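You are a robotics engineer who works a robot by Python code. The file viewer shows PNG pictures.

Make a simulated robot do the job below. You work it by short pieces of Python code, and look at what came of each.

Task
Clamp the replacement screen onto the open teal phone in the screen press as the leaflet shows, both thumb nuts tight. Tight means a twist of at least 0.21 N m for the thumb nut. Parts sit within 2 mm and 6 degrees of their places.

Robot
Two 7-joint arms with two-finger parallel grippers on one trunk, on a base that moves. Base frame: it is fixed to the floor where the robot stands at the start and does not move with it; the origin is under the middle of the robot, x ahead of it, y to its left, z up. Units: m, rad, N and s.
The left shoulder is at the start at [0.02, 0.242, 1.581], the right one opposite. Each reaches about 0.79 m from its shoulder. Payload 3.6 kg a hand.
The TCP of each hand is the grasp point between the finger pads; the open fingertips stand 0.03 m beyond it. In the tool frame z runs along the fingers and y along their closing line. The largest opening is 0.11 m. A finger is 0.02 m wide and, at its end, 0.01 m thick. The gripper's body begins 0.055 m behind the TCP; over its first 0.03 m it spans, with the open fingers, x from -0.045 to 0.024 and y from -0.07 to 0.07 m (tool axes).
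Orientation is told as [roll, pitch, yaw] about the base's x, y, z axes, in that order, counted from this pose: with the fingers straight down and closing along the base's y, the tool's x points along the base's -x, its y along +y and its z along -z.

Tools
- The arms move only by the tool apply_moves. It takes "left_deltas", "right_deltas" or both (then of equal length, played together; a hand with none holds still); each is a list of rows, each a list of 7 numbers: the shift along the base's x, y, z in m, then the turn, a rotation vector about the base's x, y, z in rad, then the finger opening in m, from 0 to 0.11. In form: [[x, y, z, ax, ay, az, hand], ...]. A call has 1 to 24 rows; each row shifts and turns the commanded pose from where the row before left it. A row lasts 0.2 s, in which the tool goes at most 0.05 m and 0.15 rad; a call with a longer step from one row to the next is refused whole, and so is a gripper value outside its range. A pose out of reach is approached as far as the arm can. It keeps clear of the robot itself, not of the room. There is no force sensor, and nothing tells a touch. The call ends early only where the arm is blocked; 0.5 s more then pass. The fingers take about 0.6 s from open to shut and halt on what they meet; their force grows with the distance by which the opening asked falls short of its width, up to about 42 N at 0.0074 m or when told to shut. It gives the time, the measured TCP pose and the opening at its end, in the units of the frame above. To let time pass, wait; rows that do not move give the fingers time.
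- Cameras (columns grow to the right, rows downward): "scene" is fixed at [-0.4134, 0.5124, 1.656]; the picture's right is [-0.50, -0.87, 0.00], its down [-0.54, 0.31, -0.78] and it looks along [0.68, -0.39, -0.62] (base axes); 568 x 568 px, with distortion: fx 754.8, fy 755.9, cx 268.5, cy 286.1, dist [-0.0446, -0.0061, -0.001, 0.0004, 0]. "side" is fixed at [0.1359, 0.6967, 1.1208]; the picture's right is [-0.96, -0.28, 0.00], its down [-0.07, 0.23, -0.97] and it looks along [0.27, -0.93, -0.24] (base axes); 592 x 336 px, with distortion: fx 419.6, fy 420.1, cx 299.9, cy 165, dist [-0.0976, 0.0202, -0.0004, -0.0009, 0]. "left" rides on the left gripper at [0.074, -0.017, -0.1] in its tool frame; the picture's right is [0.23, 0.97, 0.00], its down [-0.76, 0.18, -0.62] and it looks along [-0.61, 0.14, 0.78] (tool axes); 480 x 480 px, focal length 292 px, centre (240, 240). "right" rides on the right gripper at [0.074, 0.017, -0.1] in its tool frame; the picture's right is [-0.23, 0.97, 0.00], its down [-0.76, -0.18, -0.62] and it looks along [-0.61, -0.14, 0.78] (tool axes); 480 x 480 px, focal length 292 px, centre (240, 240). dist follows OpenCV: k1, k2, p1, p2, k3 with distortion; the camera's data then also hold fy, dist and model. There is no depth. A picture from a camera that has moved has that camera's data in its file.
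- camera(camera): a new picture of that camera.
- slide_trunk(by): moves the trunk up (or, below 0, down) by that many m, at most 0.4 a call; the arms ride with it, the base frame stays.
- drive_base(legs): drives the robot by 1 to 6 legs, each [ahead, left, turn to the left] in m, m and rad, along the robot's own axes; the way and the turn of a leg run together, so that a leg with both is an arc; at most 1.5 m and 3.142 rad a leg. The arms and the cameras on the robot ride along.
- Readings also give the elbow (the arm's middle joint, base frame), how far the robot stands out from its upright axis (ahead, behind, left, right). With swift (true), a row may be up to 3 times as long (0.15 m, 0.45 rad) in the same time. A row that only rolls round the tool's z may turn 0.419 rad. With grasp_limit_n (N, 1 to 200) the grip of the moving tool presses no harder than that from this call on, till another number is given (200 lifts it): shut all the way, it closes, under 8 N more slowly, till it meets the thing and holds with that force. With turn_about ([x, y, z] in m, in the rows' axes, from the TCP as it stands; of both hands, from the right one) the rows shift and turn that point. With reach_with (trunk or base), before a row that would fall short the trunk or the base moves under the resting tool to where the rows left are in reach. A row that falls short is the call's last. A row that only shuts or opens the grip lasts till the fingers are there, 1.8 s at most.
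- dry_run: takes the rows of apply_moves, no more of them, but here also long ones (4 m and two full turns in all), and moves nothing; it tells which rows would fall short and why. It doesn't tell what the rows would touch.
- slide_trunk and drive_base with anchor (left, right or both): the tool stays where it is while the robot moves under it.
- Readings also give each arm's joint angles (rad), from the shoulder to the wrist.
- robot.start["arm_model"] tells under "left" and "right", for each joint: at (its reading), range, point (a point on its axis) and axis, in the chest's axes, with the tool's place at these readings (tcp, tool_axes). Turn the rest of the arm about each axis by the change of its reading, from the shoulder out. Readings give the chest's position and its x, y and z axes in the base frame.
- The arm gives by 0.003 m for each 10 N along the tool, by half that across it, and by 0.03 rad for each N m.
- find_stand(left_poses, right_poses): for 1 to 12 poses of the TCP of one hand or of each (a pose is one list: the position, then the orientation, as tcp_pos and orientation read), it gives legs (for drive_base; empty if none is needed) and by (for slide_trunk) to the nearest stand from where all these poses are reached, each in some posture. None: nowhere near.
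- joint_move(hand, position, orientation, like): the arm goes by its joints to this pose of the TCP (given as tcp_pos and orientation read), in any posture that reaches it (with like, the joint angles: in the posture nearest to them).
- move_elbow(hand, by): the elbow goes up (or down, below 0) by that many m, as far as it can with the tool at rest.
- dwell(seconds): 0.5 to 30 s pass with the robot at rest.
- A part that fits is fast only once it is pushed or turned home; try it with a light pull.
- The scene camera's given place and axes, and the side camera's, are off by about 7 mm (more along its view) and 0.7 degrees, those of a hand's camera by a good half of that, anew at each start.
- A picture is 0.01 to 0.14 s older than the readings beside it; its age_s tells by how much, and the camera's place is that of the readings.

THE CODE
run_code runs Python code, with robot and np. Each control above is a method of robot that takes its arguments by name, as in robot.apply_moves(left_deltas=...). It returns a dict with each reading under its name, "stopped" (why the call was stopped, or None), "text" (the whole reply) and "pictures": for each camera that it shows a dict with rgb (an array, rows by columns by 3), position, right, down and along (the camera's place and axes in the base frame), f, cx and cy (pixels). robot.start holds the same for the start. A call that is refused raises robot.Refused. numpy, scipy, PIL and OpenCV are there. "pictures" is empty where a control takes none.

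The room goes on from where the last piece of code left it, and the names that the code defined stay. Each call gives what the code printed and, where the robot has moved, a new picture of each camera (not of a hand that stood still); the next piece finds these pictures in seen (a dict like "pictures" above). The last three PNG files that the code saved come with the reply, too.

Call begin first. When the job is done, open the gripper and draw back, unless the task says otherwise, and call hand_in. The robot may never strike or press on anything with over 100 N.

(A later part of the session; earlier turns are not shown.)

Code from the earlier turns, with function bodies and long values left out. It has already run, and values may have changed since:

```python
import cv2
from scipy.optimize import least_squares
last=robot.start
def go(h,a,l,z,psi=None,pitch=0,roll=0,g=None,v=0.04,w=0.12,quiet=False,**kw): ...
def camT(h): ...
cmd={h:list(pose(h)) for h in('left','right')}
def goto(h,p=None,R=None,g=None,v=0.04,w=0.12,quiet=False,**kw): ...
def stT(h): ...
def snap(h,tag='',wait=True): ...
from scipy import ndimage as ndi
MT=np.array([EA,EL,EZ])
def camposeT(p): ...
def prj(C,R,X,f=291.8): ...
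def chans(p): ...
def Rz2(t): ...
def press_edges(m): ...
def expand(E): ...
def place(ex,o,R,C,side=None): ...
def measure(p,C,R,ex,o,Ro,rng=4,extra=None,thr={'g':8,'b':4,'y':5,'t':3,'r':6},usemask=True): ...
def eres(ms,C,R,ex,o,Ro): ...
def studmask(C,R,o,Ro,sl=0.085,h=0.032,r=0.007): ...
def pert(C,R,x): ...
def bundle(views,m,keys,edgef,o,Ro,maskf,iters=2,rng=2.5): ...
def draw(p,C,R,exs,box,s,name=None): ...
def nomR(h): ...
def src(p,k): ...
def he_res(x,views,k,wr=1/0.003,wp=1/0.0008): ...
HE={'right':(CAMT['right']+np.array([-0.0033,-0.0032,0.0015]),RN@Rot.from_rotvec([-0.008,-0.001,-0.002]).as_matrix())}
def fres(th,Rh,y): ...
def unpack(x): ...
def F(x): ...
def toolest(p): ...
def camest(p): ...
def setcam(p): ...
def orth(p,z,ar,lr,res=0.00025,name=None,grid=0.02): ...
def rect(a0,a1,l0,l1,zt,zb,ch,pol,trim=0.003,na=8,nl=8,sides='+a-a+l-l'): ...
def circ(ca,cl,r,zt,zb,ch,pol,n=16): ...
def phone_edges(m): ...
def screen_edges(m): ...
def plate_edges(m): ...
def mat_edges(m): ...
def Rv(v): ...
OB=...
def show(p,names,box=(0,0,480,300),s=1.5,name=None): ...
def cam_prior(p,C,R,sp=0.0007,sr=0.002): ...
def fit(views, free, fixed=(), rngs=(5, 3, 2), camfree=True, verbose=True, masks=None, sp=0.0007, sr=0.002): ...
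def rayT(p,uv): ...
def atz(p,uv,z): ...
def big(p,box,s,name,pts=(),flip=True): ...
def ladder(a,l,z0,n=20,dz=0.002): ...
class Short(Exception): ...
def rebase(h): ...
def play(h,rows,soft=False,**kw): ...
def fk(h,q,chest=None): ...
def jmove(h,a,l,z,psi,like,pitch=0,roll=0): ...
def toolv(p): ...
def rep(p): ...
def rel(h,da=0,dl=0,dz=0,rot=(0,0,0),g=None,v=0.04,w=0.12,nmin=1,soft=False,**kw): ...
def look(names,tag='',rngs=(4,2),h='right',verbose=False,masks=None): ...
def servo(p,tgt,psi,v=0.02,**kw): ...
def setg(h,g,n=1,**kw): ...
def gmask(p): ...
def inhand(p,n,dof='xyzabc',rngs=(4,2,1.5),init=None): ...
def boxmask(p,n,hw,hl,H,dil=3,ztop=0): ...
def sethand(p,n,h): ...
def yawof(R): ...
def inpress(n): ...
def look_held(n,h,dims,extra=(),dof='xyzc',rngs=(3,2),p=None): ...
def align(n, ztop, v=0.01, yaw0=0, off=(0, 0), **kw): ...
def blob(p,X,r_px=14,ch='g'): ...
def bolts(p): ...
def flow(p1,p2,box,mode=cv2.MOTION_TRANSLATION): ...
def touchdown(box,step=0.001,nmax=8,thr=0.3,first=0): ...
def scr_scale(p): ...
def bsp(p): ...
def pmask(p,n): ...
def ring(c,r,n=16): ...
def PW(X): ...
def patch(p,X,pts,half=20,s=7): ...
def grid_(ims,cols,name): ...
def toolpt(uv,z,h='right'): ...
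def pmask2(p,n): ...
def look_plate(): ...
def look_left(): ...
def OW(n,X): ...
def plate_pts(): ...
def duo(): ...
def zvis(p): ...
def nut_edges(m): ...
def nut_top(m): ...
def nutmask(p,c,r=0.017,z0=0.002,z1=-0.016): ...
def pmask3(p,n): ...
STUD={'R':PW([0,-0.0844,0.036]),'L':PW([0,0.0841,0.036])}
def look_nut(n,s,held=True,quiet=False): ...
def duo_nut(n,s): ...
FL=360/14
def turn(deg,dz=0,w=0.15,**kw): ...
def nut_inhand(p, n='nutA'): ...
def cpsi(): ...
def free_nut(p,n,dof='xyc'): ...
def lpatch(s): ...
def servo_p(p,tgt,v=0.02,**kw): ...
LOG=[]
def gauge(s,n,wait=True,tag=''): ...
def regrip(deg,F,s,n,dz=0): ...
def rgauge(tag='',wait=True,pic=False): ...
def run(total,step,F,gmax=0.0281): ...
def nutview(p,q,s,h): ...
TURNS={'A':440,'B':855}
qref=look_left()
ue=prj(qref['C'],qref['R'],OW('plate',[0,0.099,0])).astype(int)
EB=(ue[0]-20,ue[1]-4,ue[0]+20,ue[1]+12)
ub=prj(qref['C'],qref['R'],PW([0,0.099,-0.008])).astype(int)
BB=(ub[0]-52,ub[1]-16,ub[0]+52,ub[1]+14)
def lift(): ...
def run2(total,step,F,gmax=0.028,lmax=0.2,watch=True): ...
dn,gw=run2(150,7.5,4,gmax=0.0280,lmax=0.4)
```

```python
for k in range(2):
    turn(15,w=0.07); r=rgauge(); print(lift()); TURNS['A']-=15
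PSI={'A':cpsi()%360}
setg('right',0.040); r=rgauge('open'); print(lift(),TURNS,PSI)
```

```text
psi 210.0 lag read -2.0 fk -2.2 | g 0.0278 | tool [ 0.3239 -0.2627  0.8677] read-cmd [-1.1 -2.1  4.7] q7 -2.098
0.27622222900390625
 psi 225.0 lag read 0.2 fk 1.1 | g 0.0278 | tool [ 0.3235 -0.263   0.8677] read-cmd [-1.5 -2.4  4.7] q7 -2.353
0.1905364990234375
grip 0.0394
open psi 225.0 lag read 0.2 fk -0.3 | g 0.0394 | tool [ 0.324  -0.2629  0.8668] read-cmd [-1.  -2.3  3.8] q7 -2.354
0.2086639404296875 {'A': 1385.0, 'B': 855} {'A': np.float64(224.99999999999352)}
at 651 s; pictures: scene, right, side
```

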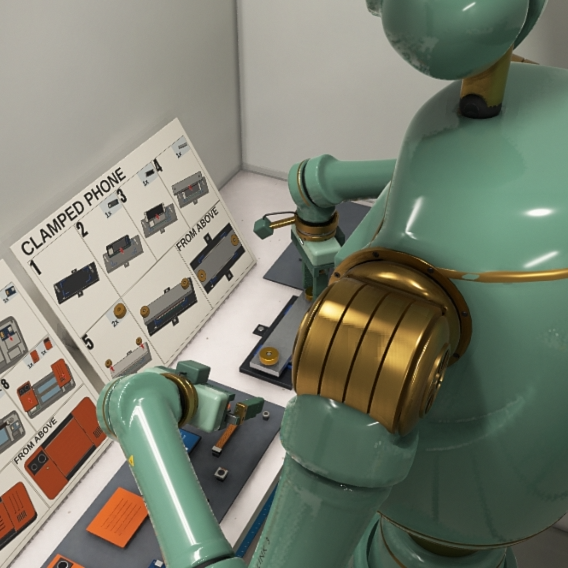

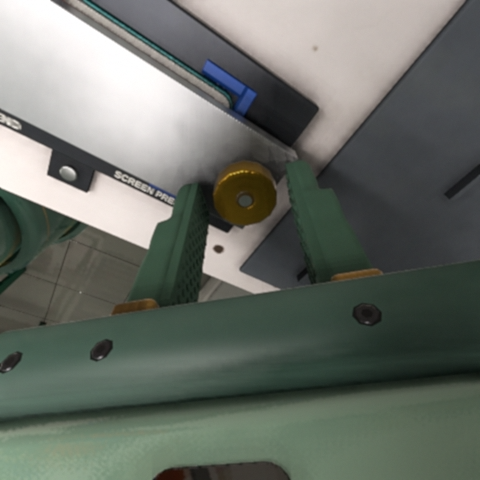

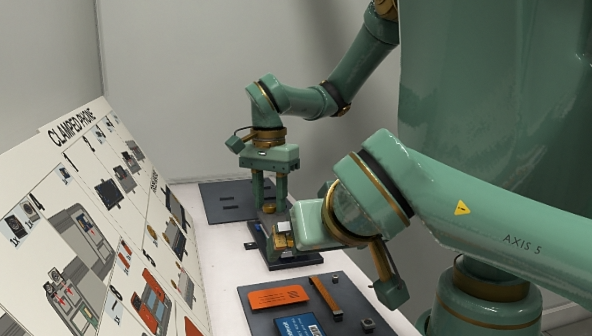

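```python
def goto_nut(n,s,zt,psi):
    p=look_nut(n,s,held=False,quiet=True) 
    cmd['right'][0]=MT.T@toolest(p)[0]
    rel('right',dz=0.03,v=0.015)
    go('right',STUD[s][0],STUD[s][1],0.897,180,v=0.03,quiet=True)
    go('right',STUD[s][0],STUD[s][1],0.880,180,v=0.01,quiet=True)
    for k in range(2):
        p=look_nut(n,s,held=False,quiet=True)
        e=STUD[s]+[0,0,zt]-toolv(p)[0]; rel('right',*(e*[1 if k==0 else .6,1 if k==0 else .6,1]),v=0.005)
    turn(psi-180); return rgauge('open')
OB['nutA']['o']=STUD['R']+[0,0,-0.001]
goto_nut('nutB','L',0.0202,270)
setg('right',0.0,grasp_limit_n=4); r=rgauge('shut')
dn,gw=run2(315,45,4,gmax=0.0280,watch=False); TURNS['B']+=dn; print(TURNS)
grid_([cv2.resize(show(LOG[-1]['p'],[],(205,155,290,240),4.2),(357,357)),lpatch('R'),lpatch('L')],3,'a.png')
```

```text
tool-stud mm [   1.18 -168.64   20.33] psi -134.89 tilt [-0.0018 -0.001 ] vis-cmd [-1.3 -1.9  4.2] [-1.  2.  2.] | nut-stud [0.  0.  0.5] q7 -2.354 g 0.0394
tool-stud mm [-0.3   0.31 33.2 ] psi -179.96 tilt [-0.001  -0.0023] vis-cmd [-0.3  0.3  0.1] [-2.  1.  1.] | nut-stud [0.  0.  0.5] q7 -0.995 g 0.0394
tool-stud mm [-0.16 -0.36 20.02] psi -179.94 tilt [-0.0007 -0.0027] vis-cmd [-0.5 -0.  -0.1] [-3.  1.  1.] | nut-stud [0.  0.  0.5] q7 -1.059 g 0.0394
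open psi 270.0 lag read 0.9 fk 1.4 | g 0.0394 | tool [ 0.3239 -0.0939  0.8667] read-cmd [ 0.9  0.  -0.5] q7 -2.632
grip 0.0274
shut psi 270.0 lag read 1.5 fk 1.1 | g 0.0274 | tool [ 0.3231 -0.0932  0.8652] read-cmd [ 0.1  0.7 -2. ] q7 -2.628
 psi 225.0 lag read 2.2 fk 3.3 | g 0.0274 | tool [ 0.3236 -0.0934  0.8671] read-cmd [0.5 0.6 0.1] q7 -1.847
      plate end px 0.00
 psi 180.0 lag read 1.9 fk 1.0 | g 0.0274 | tool [ 0.3233 -0.0938  0.8668] read-cmd [ 0.2  0.1 -0.1] q7 -1.058
      plate end px 0.00
 psi 135.0 lag read 4.0 fk 2.7 | g 0.0274 | tool [ 0.3228 -0.0948  0.8673] read-cmd [-0.3 -0.9  0.6] q7 -0.269
      plate end px 0.00
 psi 90.0 lag read 2.5 fk 3.5 | g 0.0274 | tool [ 0.3229 -0.0934  0.8664] read-cmd [-0.1  0.5 -0.1] q7 0.52
      plate end px 0.00
 psi 45.0 lag read 4.5 fk 4.6 | g 0.0274 | tool [ 0.3229 -0.0935  0.8678] read-cmd [-0.2  0.4  1.4] q7 1.295
      plate end px 0.00
 psi 360.0 lag read -0.5 fk -0.2 | g 0.0274 | tool [ 0.3237 -0.0942  0.8672] read-cmd [ 0.7 -0.2  0.9] q7 2.086
      plate end px 0.00
 psi 315.0 lag read 3.9 fk 4.7 | g 0.0274 | tool [ 0.3232 -0.0948  0.8671] read-cmd [ 0.2 -0.8  1. ] q7 2.869
      plate end px 0.00
{'A': 1385.0, 'B': 1170}
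at 685 s; pictures: scene, right, side, a.png
```

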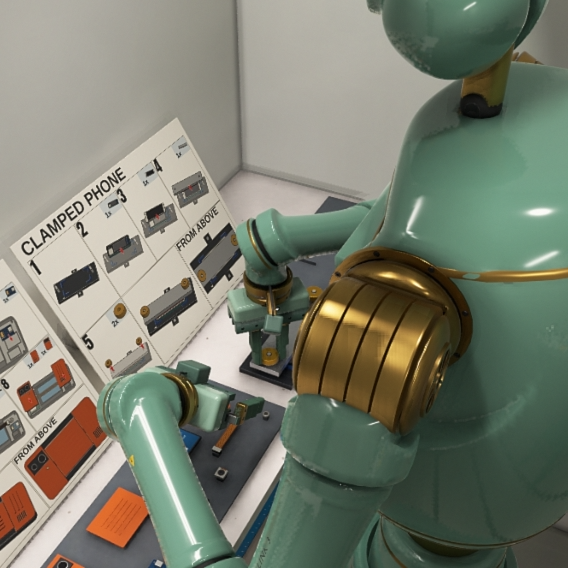

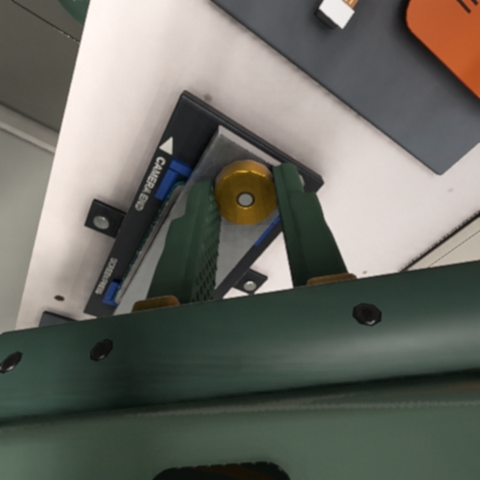

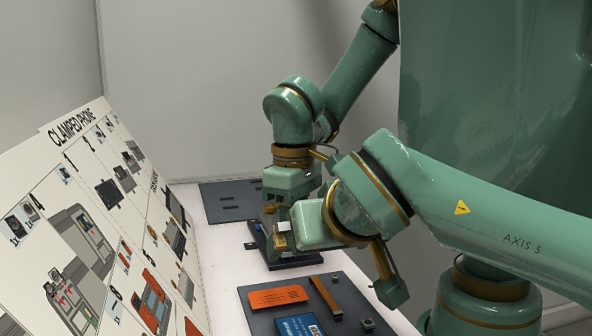

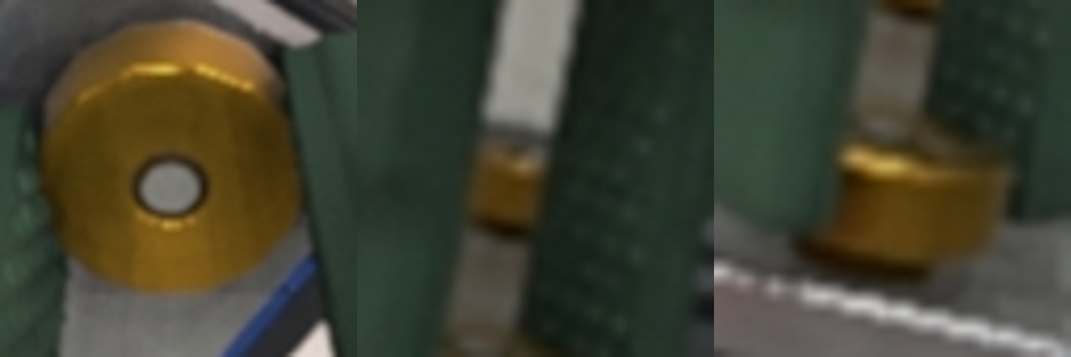

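```python
def run3(total,step,F,dg=0.0003,lagmax=10,w=0.05):
    done=0; g0=last['right_gripper_width']
    while done<total-1e-6:
        turn(-step,dz=-0.00125*step/360,w=w,grasp_limit_n=F); done+=step; r=rgauge()
        if r['g']>g0+dg or (r['rd']+r['fk'])/2>lagmax: print('stop after',done); return done,True
    return done,False
setg('right',0.040)
turn(157.5,dz=-0.0008);turn(157.5); r=rgauge('open')
setg('right',0.0,grasp_limit_n=4); r=rgauge('shut')
dn,gw=run3(120,20,4); TURNS['B']+=dn
if not gw: dn,gw=run3(190,5,4); TURNS['B']+=dn
print(TURNS)
grid_([cv2.resize(show(LOG[-1]['p'],[],(205,155,290,240),4.2),(357,357)),lpatch('R'),lpatch('L')],3,'a.png')
```

```text
grip 0.0398
open psi 270.0 lag read -2.1 fk -0.2 | g 0.0398 | tool [ 0.324  -0.0941  0.8671] read-cmd [ 0.9 -0.1  1.8] q7 -2.62
grip 0.0274
shut psi 270.0 lag read -0.9 fk -0.7 | g 0.0274 | tool [ 0.3227 -0.0936  0.8677] read-cmd [-0.3  0.4  2.4] q7 -2.615
 psi 250.0 lag read 3.1 fk 4.0 | g 0.0274 | tool [ 0.323  -0.0936  0.8679] read-cmd [-0.1  0.3  2.7] q7 -2.278
 psi 230.0 lag read 5.5 fk 4.9 | g 0.0274 | tool [ 0.3235 -0.0934  0.8685] read-cmd [0.4 0.6 3.3] q7 -1.932
 psi 210.0 lag read 5.4 fk 6.3 | g 0.0274 | tool [ 0.3225 -0.093   0.8684] read-cmd [-0.5  0.9  3.3] q7 -1.59
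 psi 190.0 lag read 0.0 fk 0.5 | g 0.0274 | tool [ 0.323  -0.0939  0.8675] read-cmd [0.  0.1 2.5] q7 -1.223
 psi 170.0 lag read -1.3 fk -1.9 | g 0.0274 | tool [ 0.3225 -0.0935  0.8675] read-cmd [-0.5  0.5  2.5] q7 -0.873
 psi 150.0 lag read -1.4 fk -2.6 | g 0.0274 | tool [ 0.3226 -0.0941  0.8676] read-cmd [-0.4 -0.1  2.7] q7 -0.525
 psi 145.0 lag read 0.1 fk 0.3 | g 0.0274 | tool [ 0.323  -0.094   0.8676] read-cmd [-0.1 -0.1  2.7] q7 -0.445
 psi 140.0 lag read 4.0 fk 4.4 | g 0.0274 | tool [ 0.3224 -0.0941  0.8675] read-cmd [-0.7 -0.1  2.7] q7 -0.356
 psi 135.0 lag read 3.4 fk 3.6 | g 0.0274 | tool [ 0.3229 -0.0937  0.8676] read-cmd [-0.2  0.3  2.8] q7 -0.269
 psi 130.0 lag read 3.0 fk 5.0 | g 0.0274 | tool [ 0.3229 -0.0939  0.8669] read-cmd [-0.2  0.1  2.1] q7 -0.187
 psi 125.0 lag read 2.0 fk 2.8 | g 0.0274 | tool [ 0.3222 -0.0932  0.8675] read-cmd [-0.9  0.8  2.7] q7 -0.091
 psi 120.0 lag read 1.8 fk 1.1 | g 0.0274 | tool [ 0.3225 -0.094   0.8669] read-cmd [-0.5 -0.   2.1] q7 -0.009
 psi 115.0 lag read 3.2 fk 1.7 | g 0.0274 | tool [ 0.3222 -0.0936  0.8674] read-cmd [-0.8  0.3  2.6] q7 0.087
 psi 110.0 lag read -2.1 fk -1.8 | g 0.0274 | tool [ 0.3215 -0.0931  0.8674] read-cmd [-1.5  0.9  2.7] q7 0.18
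 psi 105.0 lag read -1.1 fk -0.2 | g 0.0274 | tool [ 0.3223 -0.0932  0.8676] read-cmd [-0.7  0.8  2.9] q7 0.26
 psi 100.0 lag read 2.5 fk 0.1 | g 0.0274 | tool [ 0.3224 -0.0934  0.8671] read-cmd [-0.6  0.5  2.4] q7 0.353
 psi 95.0 lag read -0.1 fk -0.0 | g 0.0274 | tool [ 0.3233 -0.0936  0.8671] read-cmd [0.3 0.3 2.4] q7 0.436
 psi 90.0 lag read -1.9 fk -2.0 | g 0.0274 | tool [ 0.3226 -0.093   0.8674] read-cmd [-0.4  0.9  2.7] q7 0.522
 psi 85.0 lag read 1.1 fk 2.8 | g 0.0274 | tool [ 0.3234 -0.0928  0.8674] read-cmd [0.3 1.1 2.8] q7 0.606
 psi 80.0 lag read 1.4 fk -0.4 | g 0.0274 | tool [ 0.3231 -0.0927  0.8673] read-cmd [0.1 1.3 2.7] q7 0.695
 psi 75.0 lag read -0.9 fk -0.8 | g 0.0274 | tool [ 0.3226 -0.0935  0.8669] read-cmd [-0.4  0.5  2.3] q7 0.784
 psi 70.0 lag read 2.2 fk 2.9 | g 0.0274 | tool [ 0.323  -0.0927  0.8678] read-cmd [0.  1.2 3.2] q7 0.864
 psi 65.0 lag read 1.6 fk 2.4 | g 0.0274 | tool [ 0.3223 -0.0934  0.8668] read-cmd [-0.8  0.6  2.3] q7 0.951
 psi 60.0 lag read 0.8 fk -1.2 | g 0.0274 | tool [ 0.3232 -0.0933  0.867 ] read-cmd [0.2 0.7 2.4] q7 1.038
 psi 55.0 lag read 4.4 fk 4.0 | g 0.0274 | tool [ 0.3231 -0.0939  0.8669] read-cmd [0.1 0.  2.4] q7 1.122
 psi 50.0 lag read 3.8 fk 3.9 | g 0.0274 | tool [ 0.3234 -0.0937  0.8671] read-cmd [0.4 0.2 2.6] q7 1.213
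 psi 45.0 lag read 3.8 fk 5.0 | g 0.0274 | tool [ 0.3235 -0.0926  0.8672] read-cmd [0.5 1.3 2.7] q7 1.306
 psi 40.0 lag read -2.1 fk -1.8 | g 0.0277 | tool [ 0.3233 -0.0931  0.8677] read-cmd [0.3 0.8 3.2] q7 1.396
 psi 35.0 lag read 2.6 fk 1.4 | g 0.0277 | tool [ 0.3239 -0.0928  0.8676] read-cmd [0.9 1.1 3.1] q7 1.475
 psi 30.0 lag read 2.0 fk 1.8 | g 0.0277 | tool [ 0.3239 -0.0929  0.8675] read-cmd [0.9 1.  3.1] q7 1.564
 psi 25.0 lag read 1.6 fk 0.5 | g 0.0277 | tool [ 0.3232 -0.0937  0.867 ] read-cmd [0.2 0.3 2.6] q7 1.642
 psi 20.0 lag read 0.9 fk 0.6 | g 0.0277 | tool [ 0.3234 -0.0937  0.867 ] read-cmd [0.3 0.2 2.6] q7 1.733
 psi 15.0 lag read 0.6 fk 2.6 | g 0.0277 | tool [ 0.3235 -0.0936  0.8675] read-cmd [0.5 0.4 3.1] q7 1.82
 psi 10.0 lag read 2.1 fk 2.5 | g 0.0278 | tool [ 0.3236 -0.0933  0.8673] read-cmd [0.5 0.7 2.9] q7 1.909
stop after 140
{'A': 1385.0, 'B': 1430}
at 742 s; pictures: scene, right, side, a.png
```

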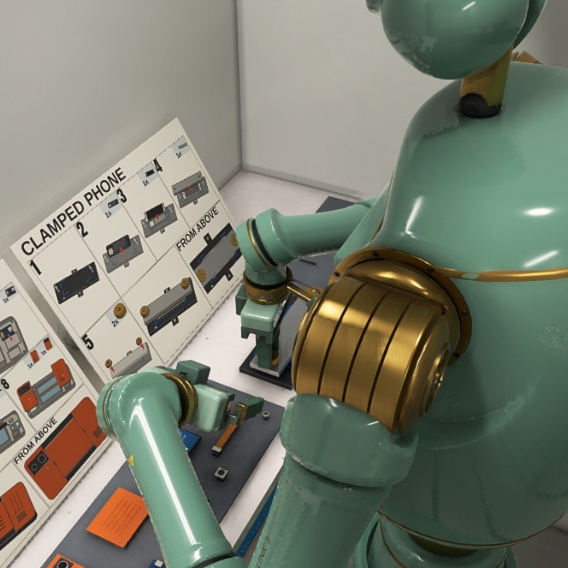

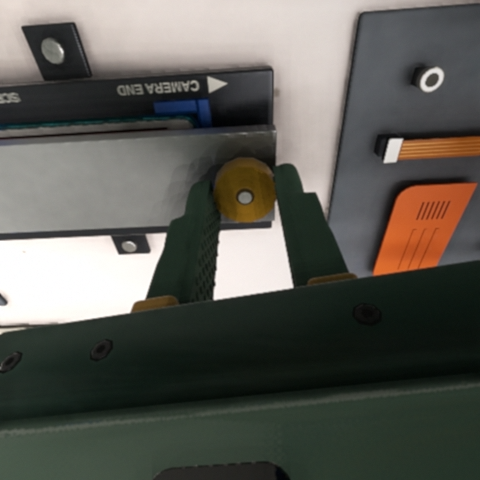

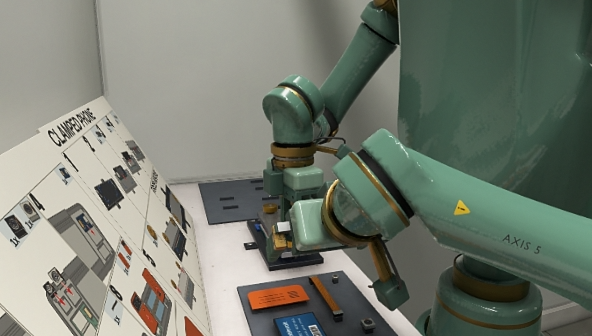

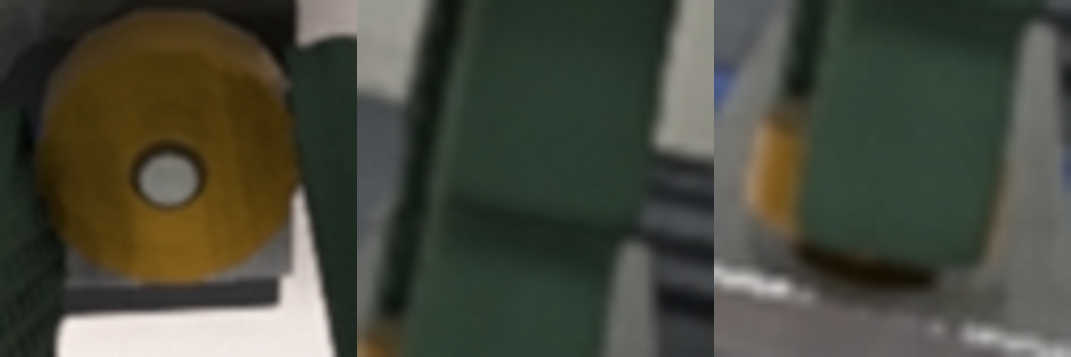

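```python
def facet(p,zt=0.0215,full=False):
    # phase of the 14 facets in the tool frame (deg, counted like psi), from the nut's outline
    th,Rh=HE['right']; im=p['rgb'].astype(np.float32); S=im.sum(2)+30
    Y=((im[...,0]+im[...,1])/2-im[...,2])
    c=np.zeros(2); rs=np.arange(0.0122,0.0171,0.0001)
    ang=np.radians(np.r_[np.arange(-52,53,1.5),np.arange(122,239,1.5)])
    z=np.where(np.abs(ang)<1.5,zt+0.0098,zt)
    grp=(np.abs(ang)<1.5).astype(float)
    for it in range(3):
        X=np.stack([c[0]+rs[None]*np.cos(ang)[:,None],c[1]+rs[None]*np.sin(ang)[:,None],np.repeat(z[:,None],len(rs),1)],-1)
        u=prj(th,Rh,X)
        G=sum(ndi.gaussian_filter1d(ndi.map_coordinates(ch,[u[...,1],u[...,0]],order=3),2,axis=1,order=1)**2 for ch in(im[...,0],im[...,1],im[...,2]*1.5))
        k=np.clip(G.argmax(1),1,len(rs)-2); i=np.arange(len(ang))
        r=rs[k]+0.0001*0.5*(G[i,k-1]-G[i,k+1])/(G[i,k-1]-2*G[i,k]+G[i,k+1]-1e-9)
        A=np.c_[np.ones(len(ang)),np.cos(ang),np.sin(ang),grp*np.sin(ang),np.cos(2*ang),np.cos(14*ang),np.sin(14*ang)]
        w=np.ones(len(ang))
        for j in range(6):
            b=np.linalg.lstsq(A*w[:,None],r*w,rcond=None)[0]; e=r-A@b; w=1/np.sqrt(1+(e/0.0001)**2)**2
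        c=c+np.clip(b[1:3],-0.0015,0.0015)
    ph=-np.degrees(np.arctan2(b[6],b[5]))/14
    return round(ph%FL,1),round(np.hypot(b[5],b[6])*1000,2),(c*1000).round(1)
for r in LOG[-36::2]+[LOG[-1]]: print(round(r['psi']),r['g'],facet(r['p']))
```

```text
270 0.0398 (np.float64(23.8), np.float64(0.14), array([ 0.7, -1. ]))
250 0.0274 (np.float64(22.5), np.float64(0.15), array([0.2, 0.2]))
210 0.0274 (np.float64(21.4), np.float64(0.08), array([-0. , -0.5]))
170 0.0274 (np.float64(21.9), np.float64(0.06), array([ 0.3, -0. ]))
145 0.0274 (np.float64(23.1), np.float64(0.1), array([0.8, 0.1]))
135 0.0274 (np.float64(23.8), np.float64(0.11), array([0.9, 0.2]))
125 0.0274 (np.float64(22.2), np.float64(0.11), array([ 1.1, -0. ]))
115 0.0274 (np.float64(23.4), np.float64(0.13), array([ 1.4, -0.1]))
105 0.0274 (np.float64(1.3), np.float64(0.09), array([2. , 0.9]))
95 0.0274 (np.float64(22.6), np.float64(0.15), array([ 2.4, -0.1]))
85 0.0274 (np.float64(23.2), np.float64(0.14), array([ 2.5, -0.1]))
75 0.0274 (np.float64(20.9), np.float64(0.13), array([ 2.1, -0.9]))
65 0.0274 (np.float64(23.0), np.float64(0.13), array([2. , 0.3]))
55 0.0274 (np.float64(23.3), np.float64(0.14), array([2.1, 0.2]))
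45 0.0274 (np.float64(24.1), np.float64(0.11), array([ 2., -1.]))
35 0.0277 (np.float64(18.6), np.float64(0.1), array([ 2. , -1.5]))
25 0.0277 (np.float64(19.2), np.float64(0.05), array([ 1.8, -1.3]))
15 0.0277 (np.float64(25.4), np.float64(0.21), array([-0.3, -2.6]))
10 0.0278 (np.float64(22.4), np.float64(0.13), array([1.7, 0.1]))
at 742 s; pictures: none, as the robot has not moved
```

```python
def run4(total,step,F,dg=0.0006,lagmax=12,w=0.04):
    done=0; g0=last['right_gripper_width']
    while done<total-1e-6:
        turn(-step,w=w,grasp_limit_n=F); done+=step; r=rgauge(); f=facet(r['p']); r['facet']=f; print('       facet',float(f[0]),float(f[1]),f[2])
        if r['g']>g0+dg or (r['rd']+r['fk'])/2>lagmax: print('stop after',done); return done,True
    return done,False
dn,gw=run4(55,5,4); TURNS['B']+=dn; print(TURNS)
grid_([cv2.resize(show(LOG[-1]['p'],[],(205,155,290,240),4.2),(357,357)),lpatch('R'),lpatch('L')],3,'a.png')
```

```text
psi 5.0 lag read 3.3 fk 4.4 | g 0.0279 | tool [ 0.3239 -0.0939  0.8677] read-cmd [0.8 0.1 3.3] q7 2.002
       facet 20.7 0.12 [ 2. -1.]
 psi 360.0 lag read 5.0 fk 5.8 | g 0.0279 | tool [ 0.3236 -0.0937  0.8673] read-cmd [0.6 0.3 2.9] q7 2.086
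       facet 22.3 0.13 [ 1.9 -0.8]
 psi 355.0 lag read 1.3 fk 4.3 | g 0.0279 | tool [ 0.3239 -0.0942  0.8672] read-cmd [ 0.9 -0.3  2.8] q7 2.176
       facet 3.3 0.12 [2.3 1.1]
 psi 350.0 lag read 1.0 fk 1.4 | g 0.0280 | tool [ 0.3233 -0.0942  0.8672] read-cmd [ 0.3 -0.3  2.8] q7 2.267
       facet 1.3 0.1 [2.  0.4]
 psi 345.0 lag read 5.5 fk 4.0 | g 0.0280 | tool [ 0.3235 -0.094   0.8667] read-cmd [ 0.4 -0.   2.3] q7 2.347
       facet 3.2 0.17 [2.  1.3]
 psi 340.0 lag read -0.1 fk -0.8 | g 0.0282 | tool [ 0.3233 -0.0942  0.8672] read-cmd [ 0.3 -0.2  2.8] q7 2.438
       facet 13.7 0.14 [1.7 1.9]
 psi 335.0 lag read 0.2 fk -0.8 | g 0.0285 | tool [ 0.3231 -0.0938  0.8676] read-cmd [0.  0.2 3.2] q7 2.531
       facet 0.3 0.09 [1.9 2. ]
stop after 35
{'A': 1385.0, 'B': 1465}
at 752 s; pictures: scene, right, side, a.png
```

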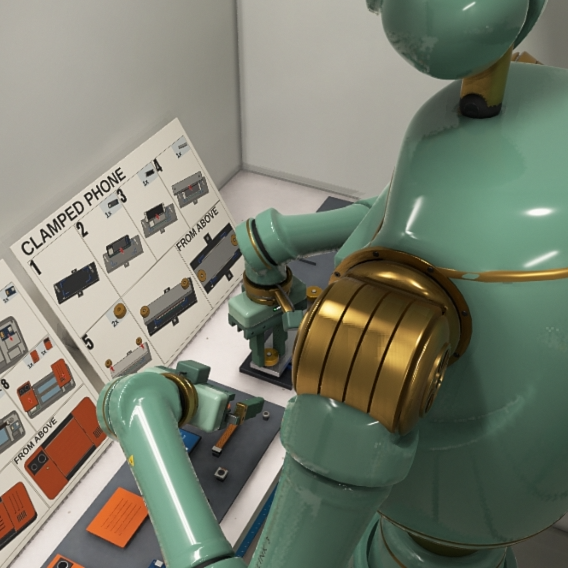

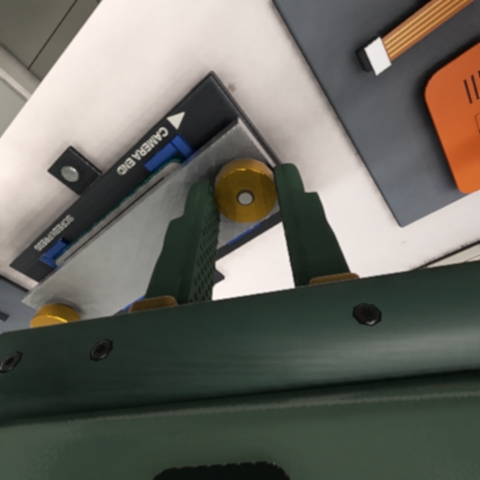

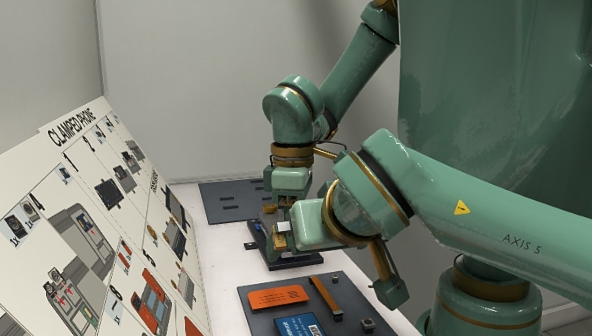

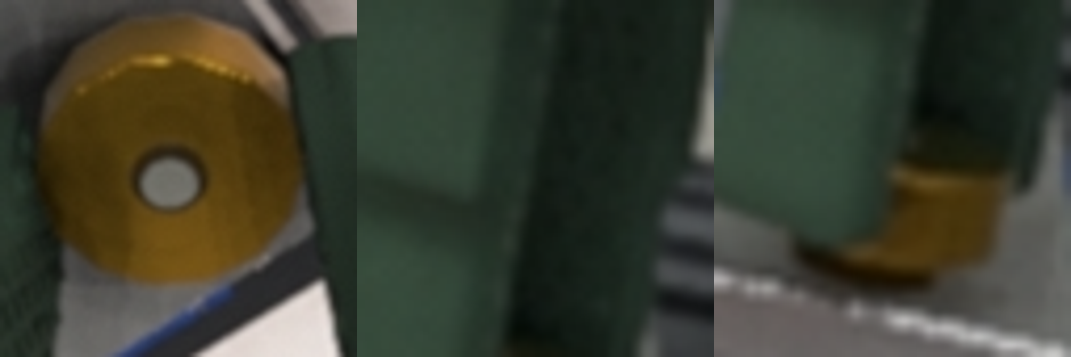

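```python
def relpose(p0,p1,verbose=False):
    # small motion of the tool between two pictures, from features on the table and press
    a=cv2.cvtColor(np.ascontiguousarray(p0['rgb']),cv2.COLOR_RGB2GRAY); b=cv2.cvtColor(np.ascontiguousarray(p1['rgb']),cv2.COLOR_RGB2GRAY)
    C,R=camest(p0); pp=dict(p0,C=C,R=R)
    M=gmask(p0)|gmask(p1)|boxmask(pp,'plate',0.026,0.1,0.012)|nutmask(pp,STUD['L'],0.02)|nutmask(pp,STUD['R'],0.02)
    M=ndi.binary_dilation(M,iterations=8); M[:8]=1;M[:,:8]=1;M[:,-8:]=1
    f=cv2.goodFeaturesToTrack(a,120,0.03,6,mask=(~M).astype(np.uint8)*255,blockSize=5)
    g,s,_=cv2.calcOpticalFlowPyrLK(a,b,f,None,winSize=(13,13),maxLevel=2,criteria=(3,50,1e-3))
    f=f[s[:,0]>0,0];g=g[s[:,0]>0,0]
    X=np.array([atz(pp,u,0.806) for u in f]); k=(X[:,0]>0.24)&(X[:,0]<0.46); X=X[k];g=g[k]
    th,Rh=HE['right']; Rt_=R@Rh.T; t=C-Rt_@th
    def res(x):
        Rn=Rv(x[3:])@Rt_; return np.r_[((prj(t+x[:3]+Rn@th,Rn@Rh,X)-g)/0.1).ravel(),x[:3]/0.002,x[3:5]/0.003]
    s=least_squares(res,np.zeros(6),loss='soft_l1',x_scale=0.001)
    sd=np.sqrt(np.diag(np.linalg.inv(s.jac.T@s.jac)))[5]
    return s.x*1000,sd*1000,len(X)
def release(tag=''):
    p0=snap('right','r0'); setg('right',0.038); p1=snap('right','r1')
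    x,sd,n=relpose(p0,p1)
    print(tag,'spring-back %.1f mrad (sd %.2f, n %d) -> %.2f N m'%(-x[5],sd,n,-x[5]/30),'| other',x[:5].round(1),'q7',p0['q'][6],p1['q'][6])
    return -x[5]
release('B')
r=rgauge('open'); PSI['B']=cpsi()%360; print(PSI,facet(r['p']))
```

```text
grip 0.0378
B spring-back 0.1 mrad (sd 0.17, n 49) -> 0.00 N m | other [0.2 0.9 0.1 4.8 6.6] q7 2.531 2.527
open psi 335.0 lag read -0.3 fk -1.4 | g 0.0378 | tool [ 0.3229 -0.0935  0.8673] read-cmd [-0.1  0.5  2.9] q7 2.527
{'A': np.float64(224.99999999999352), 'B': np.float64(334.9999999999947)} (np.float64(18.4), np.float64(0.11), array([1.3, 1.3]))
at 754 s; pictures: scene, right, side
```

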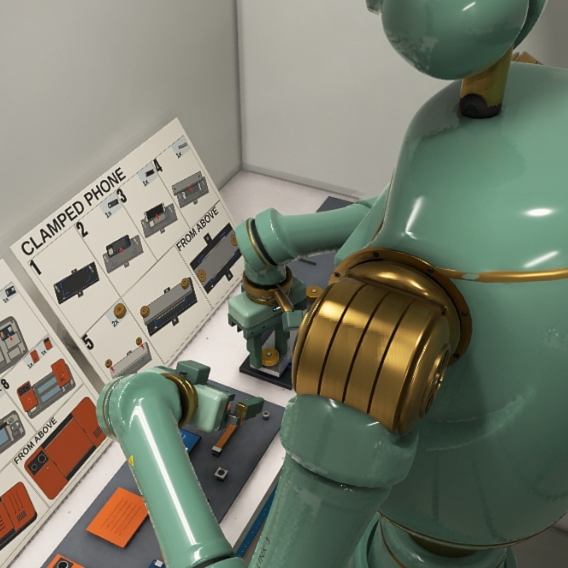

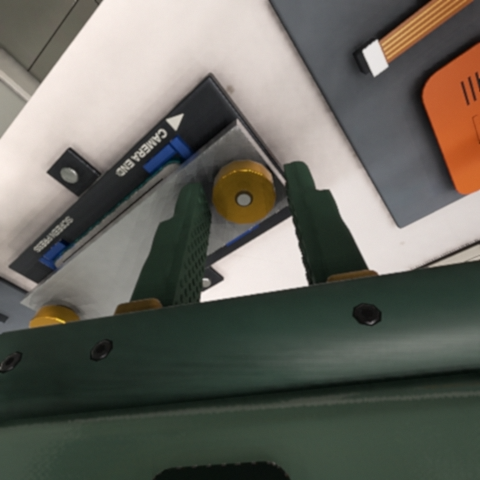

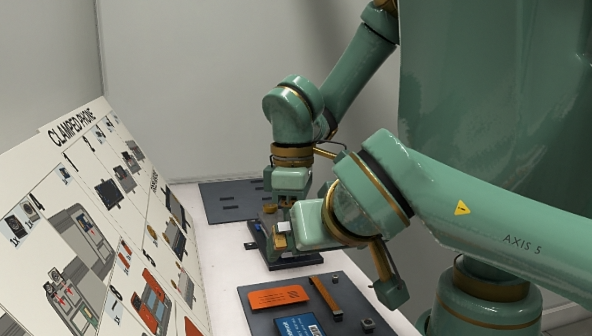

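```python
OB['nutB']['o']=STUD['L']+[0,0,-0.001]
def goto_nut(n,s,zt,psi):
    p=snap('right','x'); cmd['right'][0]=MT.T@toolest(p)[0]
    c=cpsi()%360
    if last['right_joint angles'][6]>1.5: turn(90)
    rel('right',dz=0.03,v=0.015)
    go('right',STUD[s][0],STUD[s][1],0.897,180,v=0.03,quiet=True)
    go('right',STUD[s][0],STUD[s][1],0.880,180,v=0.01,quiet=True)
    for k in range(2):
        p=look_nut(n,s,held=False,quiet=True)
        e=STUD[s]+[0,0,zt]-toolv(p)[0]; rel('right',*(e*[1 if k==0 else .6,1 if k==0 else .6,1]),v=0.005)
    if abs(psi-180)>0.01: turn(psi-180)
    return rgauge('open')
def step_turn(rad,F,n=2):
    play('right',[[0,0,0,0,0,-round(rad/n,3),0.0]]*n,grasp_limit_n=F)
def run5(nsteps,rad,F,dg=0.0016,lagmax=14,base=2.0):
    g0=last['right_gripper_width']; done=0; L=[]
    for k in range(nsteps):
        step_turn(rad,F); done+=np.degrees(rad); qa=last['right_joint angles'][6]; oa=last['right_orientation'][2]
        r=rgauge(); L.append((r['rd']+r['fk'])/2)
        if r['g']>g0+dg or np.mean(L[-2:])>lagmax: print('stop after',round(done)); break
    print('lags',np.round(L,1)); return done
goto_nut('nutA','R',0.0195,225)
setg('right',0.0,grasp_limit_n=8); r=rgauge('shut')
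TURNS['A']+=run5(16,0.08,8); print(TURNS)
grid_([cv2.resize(show(LOG[-1]['p'],[],(205,155,290,240),4.2),(357,357)),lpatch('R'),lpatch('L')],3,'a.png')
```

```text
tool-stud mm [-0.74 -1.99 32.9 ] psi -180.39 tilt [-0.0032  0.0018] vis-cmd [-0.7 -2.  -0.2] [ 2.  3. -7.] | nut-stud [ 0.  0. -1.] q7 -1.524 g 0.0378
tool-stud mm [-0.05  0.93 20.05] psi -180.40 tilt [-0.0037  0.001 ] vis-cmd [-0.8 -1.1  0.4] [ 1.  4. -7.] | nut-stud [ 0.  0. -1.] q7 -1.566 g 0.0378
open psi 225.0 lag read 0.8 fk -0.0 | g 0.0378 | tool [ 0.3259 -0.2612  0.8662] read-cmd [ 1.2 -0.6  0.1] q7 -2.36
grip 0.0276
shut psi 225.0 lag read 1.4 fk 0.0 | g 0.0276 | tool [ 0.3251 -0.2616  0.8676] read-cmd [ 0.3 -0.9  1.6] q7 -2.36
 psi 220.4 lag read 0.6 fk 0.2 | g 0.0276 | tool [ 0.3251 -0.2618  0.8675] read-cmd [ 0.4 -1.2  1.4] q7 -2.281
 psi 215.8 lag read -1.1 fk 0.2 | g 0.0276 | tool [ 0.3247 -0.262   0.8671] read-cmd [-0.1 -1.3  1.1] q7 -2.199
 psi 211.2 lag read 3.4 fk 2.0 | g 0.0276 | tool [ 0.3254 -0.2615  0.8675] read-cmd [ 0.6 -0.8  1.5] q7 -2.121
 psi 206.7 lag read 0.0 fk 1.6 | g 0.0276 | tool [ 0.3253 -0.2619  0.8678] read-cmd [ 0.5 -1.2  1.8] q7 -2.035
 psi 202.1 lag read 2.6 fk 4.0 | g 0.0276 | tool [ 0.325  -0.2614  0.8674] read-cmd [ 0.2 -0.7  1.3] q7 -1.955
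 psi 197.5 lag read -3.6 fk -4.1 | g 0.0276 | tool [ 0.3258 -0.2615  0.866 ] read-cmd [ 1.  -0.8 -0. ] q7 -1.874
 psi 192.9 lag read -1.5 fk -2.0 | g 0.0276 | tool [ 0.3254 -0.2612  0.8658] read-cmd [ 0.6 -0.5 -0.2] q7 -1.792
 psi 188.3 lag read 0.8 fk 2.1 | g 0.0276 | tool [ 0.3255 -0.2618  0.8653] read-cmd [ 0.8 -1.1 -0.7] q7 -1.716
 psi 183.7 lag read -2.3 fk -3.6 | g 0.0276 | tool [ 0.3254 -0.2618  0.8659] read-cmd [ 0.6 -1.1 -0.2] q7 -1.635
 psi 179.2 lag read 2.7 fk 1.2 | g 0.0276 | tool [ 0.3252 -0.2616  0.8658] read-cmd [ 0.4 -1.  -0.2] q7 -1.557
 psi 174.6 lag read -0.8 fk -3.4 | g 0.0276 | tool [ 0.3255 -0.2618  0.8657] read-cmd [ 0.7 -1.1 -0.3] q7 -1.473
 psi 170.0 lag read -2.1 fk -2.5 | g 0.0277 | tool [ 0.3248 -0.2623  0.8655] read-cmd [ 0.  -1.6 -0.5] q7 -1.396
 psi 165.4 lag read -0.5 fk -0.1 | g 0.0277 | tool [ 0.3252 -0.262   0.8657] read-cmd [ 0.5 -1.3 -0.3] q7 -1.316
 psi 160.8 lag read 0.0 fk 0.6 | g 0.0277 | tool [ 0.3254 -0.2624  0.8664] read-cmd [ 0.7 -1.8  0.3] q7 -1.236
 psi 156.2 lag read 0.5 fk -1.2 | g 0.0277 | tool [ 0.3249 -0.2621  0.8661] read-cmd [ 0.1 -1.5  0.1] q7 -1.155
 psi 151.7 lag read 0.8 fk 1.5 | g 0.0278 | tool [ 0.3248 -0.2627  0.8658] read-cmd [ 0.1 -2.  -0.3] q7 -1.08
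lags [ 0.4 -0.4  2.7  0.8  3.3 -3.9 -1.7  1.5 -2.9  1.9 -2.1 -2.3 -0.3  0.3 -0.3  1.2]
{'A': np.float64(1458.3385977767455), 'B': 1465}
at 788 s; pictures: scene, right, side, a.png
```

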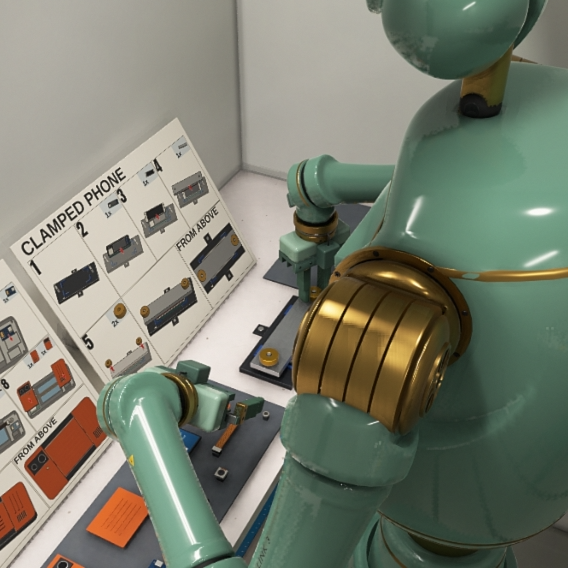

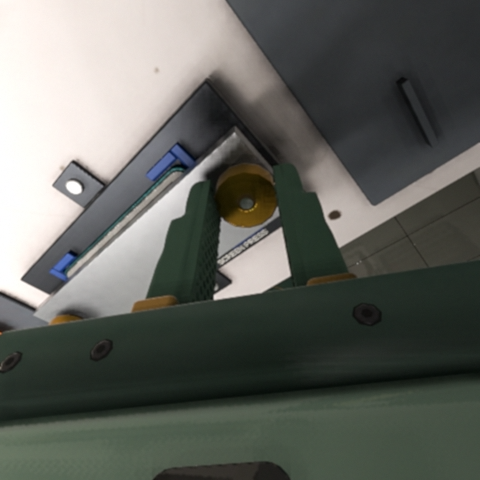

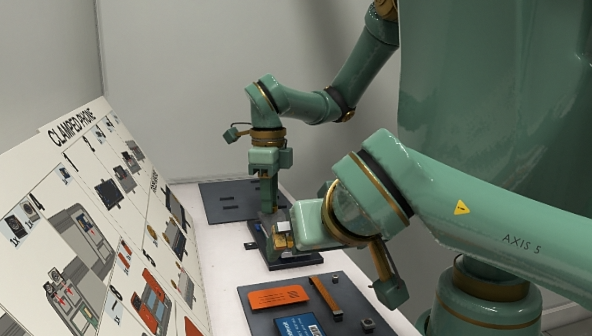

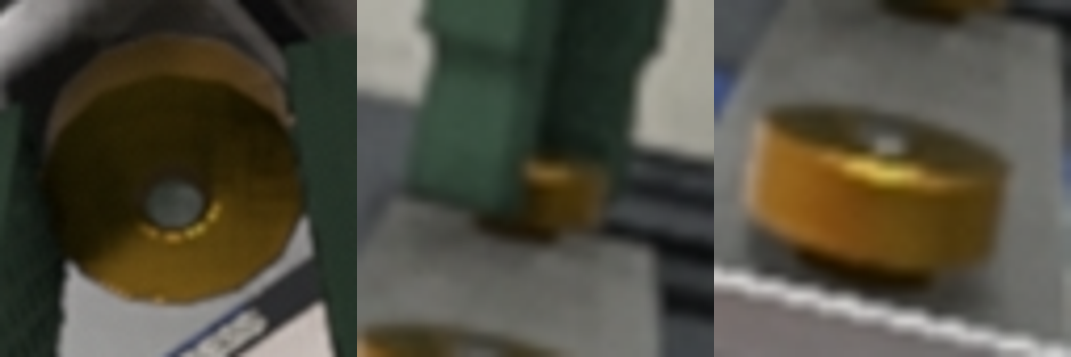

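```python
import inspect
dn=run5(10,0.08,10); TURNS['A']+=dn; print(TURNS); print('lift',lift())
```

```text
psi 147.1 lag read -2.3 fk -1.6 | g 0.0280 | tool [ 0.3247 -0.2626  0.8658] read-cmd [-0.  -1.9 -0.3] q7 -0.995
 psi 142.5 lag read 4.9 fk 3.0 | g 0.0281 | tool [ 0.3246 -0.2624  0.8658] read-cmd [-0.2 -1.8 -0.2] q7 -0.923
 psi 137.9 lag read 3.5 fk 3.5 | g 0.0281 | tool [ 0.3236 -0.2627  0.8664] read-cmd [-1.1 -2.   0.3] q7 -0.85
 psi 133.3 lag read -2.0 fk -0.3 | g 0.0282 | tool [ 0.3233 -0.2624  0.8662] read-cmd [-1.5 -1.7  0.1] q7 -0.759
 psi 128.7 lag read 1.3 fk 0.8 | g 0.0284 | tool [ 0.3234 -0.2624  0.8666] read-cmd [-1.4 -1.7  0.6] q7 -0.681
 psi 124.2 lag read -0.3 fk 0.3 | g 0.0286 | tool [ 0.3239 -0.2615  0.8662] read-cmd [-0.9 -0.8  0.2] q7 -0.592
 psi 119.6 lag read 2.1 fk 1.7 | g 0.0290 | tool [ 0.3233 -0.2614  0.8664] read-cmd [-1.4 -0.7  0.4] q7 -0.515
 psi 115.0 lag read 0.3 fk 0.2 | g 0.0293 | tool [ 0.3234 -0.2606  0.8663] read-cmd [-1.3  0.1  0.2] q7 -0.428
 psi 110.4 lag read 3.9 fk 2.4 | g 0.0296 | tool [ 0.3237 -0.2607  0.8657] read-cmd [-1.1  0.  -0.3] q7 -0.356
stop after 41
lags [-1.9  3.9  3.5 -1.2  1.1 -0.   1.9  0.2  3.1]
{'A': np.float64(1499.5915590261648), 'B': 1465}
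lift -0.7351837158203125
at 799 s; pictures: scene, right, side
```

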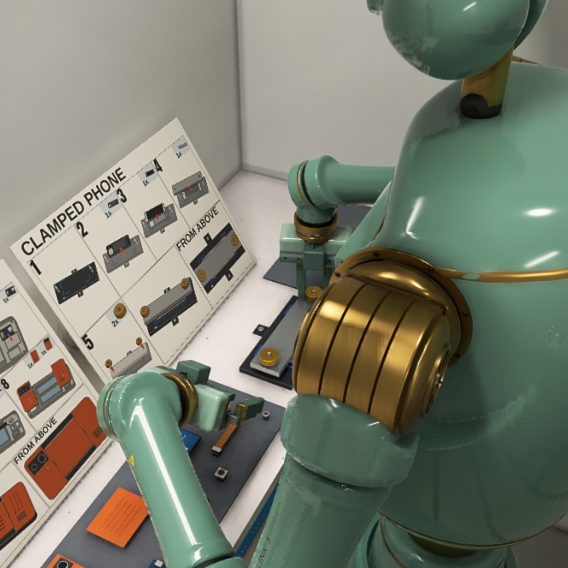

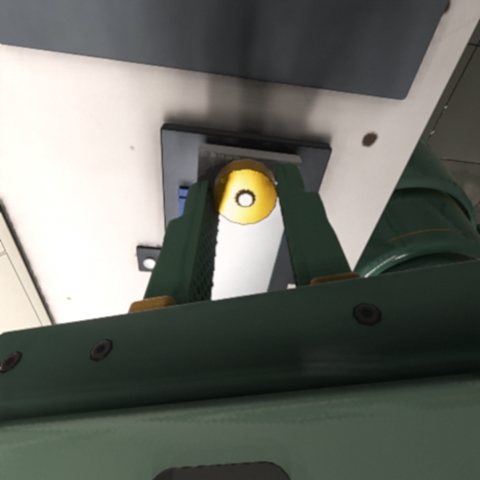

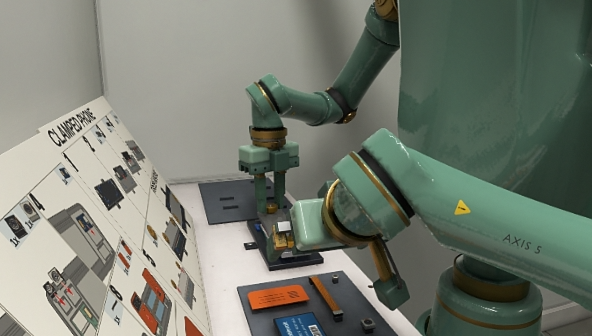

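```python
release('A 10N')
r=rgauge('open')
p=look_nut('nutA','R',held=False,quiet=True)
```

```text
grip 0.0384
A 10N spring-back -0.6 mrad (sd 0.57, n 15) -> -0.02 N m | other [ 1.1  0.6 -0.4  8.8  3.2] q7 -0.356 -0.363
open psi 110.4 lag read 2.4 fk 2.6 | g 0.0384 | tool [ 0.3257 -0.2603  0.8655] read-cmd [ 0.9  0.3 -0.6] q7 -0.363
tool-stud mm [ 0.85  2.27 18.86] psi 110.55 tilt [-0.0062  0.0034] vis-cmd [ 0.1  0.8 -0.3] [3. 6. 3.] | nut-stud [ 0.  0. -1.] q7 -0.363 g 0.0384
at 802 s; pictures: scene, right, side
```

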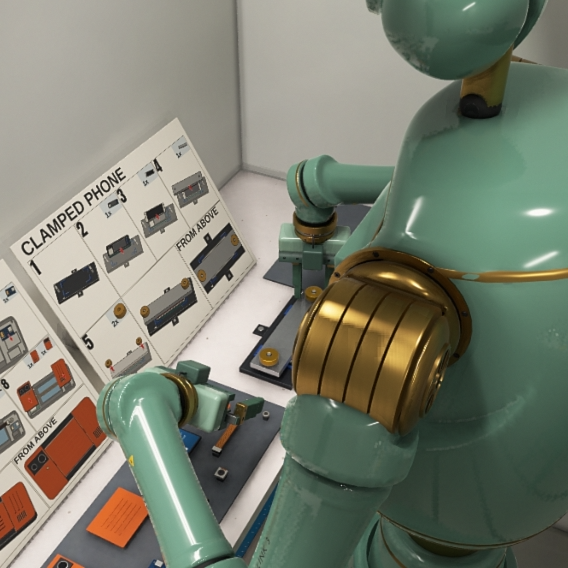

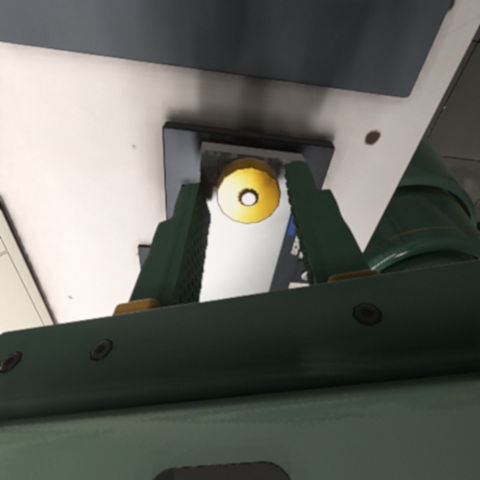

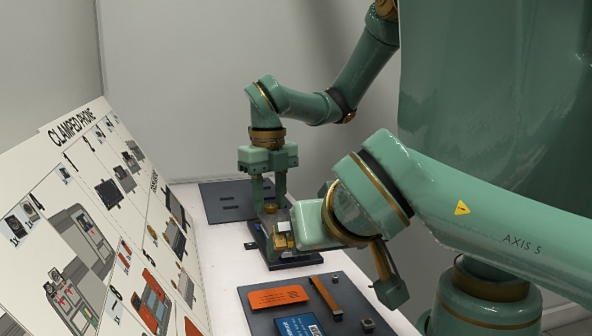

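```python
TURNS['A']-=18
c=MT@cmd['right'][0]; print(c)
rel('right',0.3238-c[0],-0.2621-c[1],0.8665-c[2],v=0.005)
turn(218-cpsi()%360)
r=rgauge('open'); p=look_nut('nutA','R',held=False,quiet=True)
```

```text
[ 0.3248 -0.2607  0.866 ]
open psi 218.0 lag read -2.6 fk -1.7 | g 0.0384 | tool [ 0.3233 -0.2627  0.8673] read-cmd [-0.5 -0.6  0.8] q7 -2.229
tool-stud mm [-0.53 -0.62 20.38] psi -142.07 tilt [-0.0042 -0.0026] vis-cmd [-0.3 -0.6  0.8] [-3.  4. -1.] | nut-stud [ 0.  0. -1.] q7 -2.229 g 0.0384
at 806 s; pictures: scene, right, side
```

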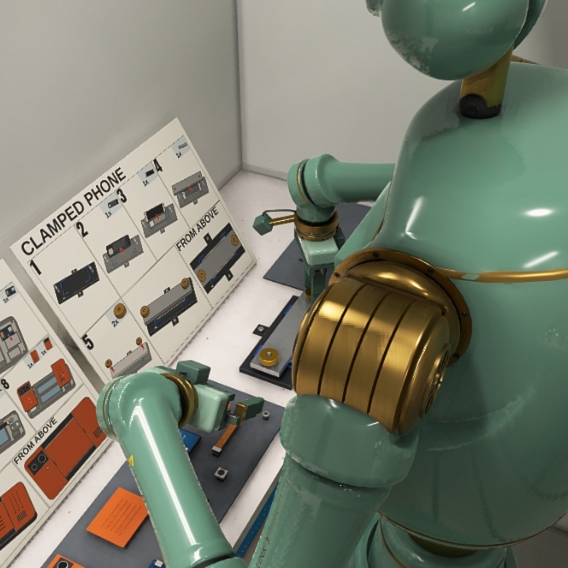

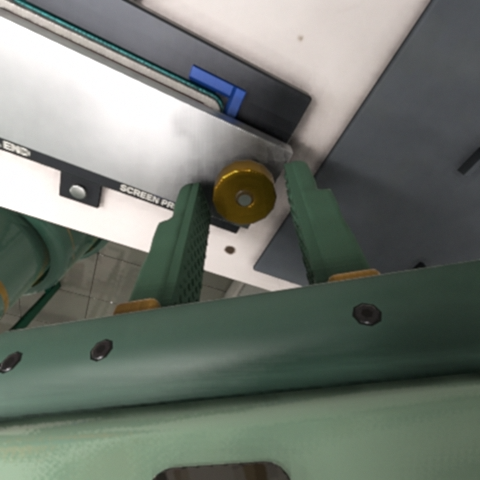

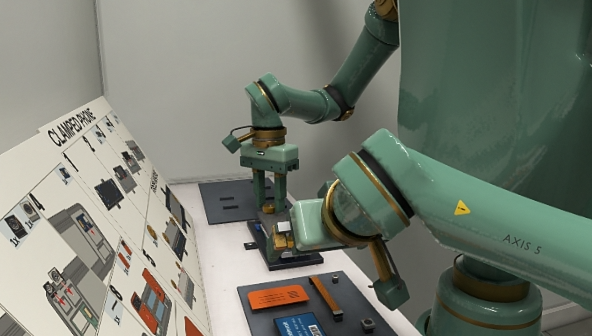

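```python
setg('right',0.0,grasp_limit_n=15); rgauge('gripped')
dn=run5(10,0.08,15,dg=0.0016,lagmax=12); TURNS['A']+=dn; print(TURNS); print('lift',lift())
```

```text
grip 0.027
gripped psi 218.0 lag read -0.1 fk 0.2 | g 0.0270 | tool [ 0.3244 -0.262   0.8674] read-cmd [0.6 0.1 0.9] q7 -2.236
 psi 213.4 lag read 5.3 fk 6.6 | g 0.0270 | tool [ 0.3243 -0.2625  0.8675] read-cmd [ 0.5 -0.4  1. ] q7 -2.159
 psi 208.8 lag read 4.5 fk 4.9 | g 0.0270 | tool [ 0.3244 -0.2625  0.868 ] read-cmd [ 0.6 -0.4  1.5] q7 -2.079
 psi 204.2 lag read 4.7 fk 5.2 | g 0.0270 | tool [ 0.3239 -0.2635  0.8679] read-cmd [ 0.1 -1.4  1.4] q7 -2.004
 psi 199.7 lag read 7.6 fk 7.6 | g 0.0270 | tool [ 0.3244 -0.2624  0.8675] read-cmd [ 0.6 -0.3  1. ] q7 -1.927
 psi 195.1 lag read 1.5 fk 2.3 | g 0.0275 | tool [ 0.3239 -0.2624  0.8675] read-cmd [ 0.1 -0.3  1. ] q7 -1.838
 psi 190.5 lag read 7.1 fk 6.9 | g 0.0277 | tool [ 0.3242 -0.2624  0.8674] read-cmd [ 0.4 -0.3  0.9] q7 -1.766
 psi 185.9 lag read 1.3 fk 0.9 | g 0.0281 | tool [ 0.3234 -0.263   0.8674] read-cmd [-0.4 -0.9  0.9] q7 -1.679
 psi 181.3 lag read 6.8 fk 7.5 | g 0.0285 | tool [ 0.3243 -0.2627  0.8675] read-cmd [ 0.5 -0.6  1. ] q7 -1.604
 psi 176.7 lag read 5.7 fk 4.9 | g 0.0289 | tool [ 0.3245 -0.2623  0.8669] read-cmd [ 0.7 -0.2  0.4] q7 -1.524
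stop after 41
lags [5.9 4.7 4.9 7.6 1.9 7.  1.1 7.2 5.3]
{'A': np.float64(1522.844520275584), 'B': 1465}
lift -0.576446533203125
at 819 s; pictures: scene, right, side
```

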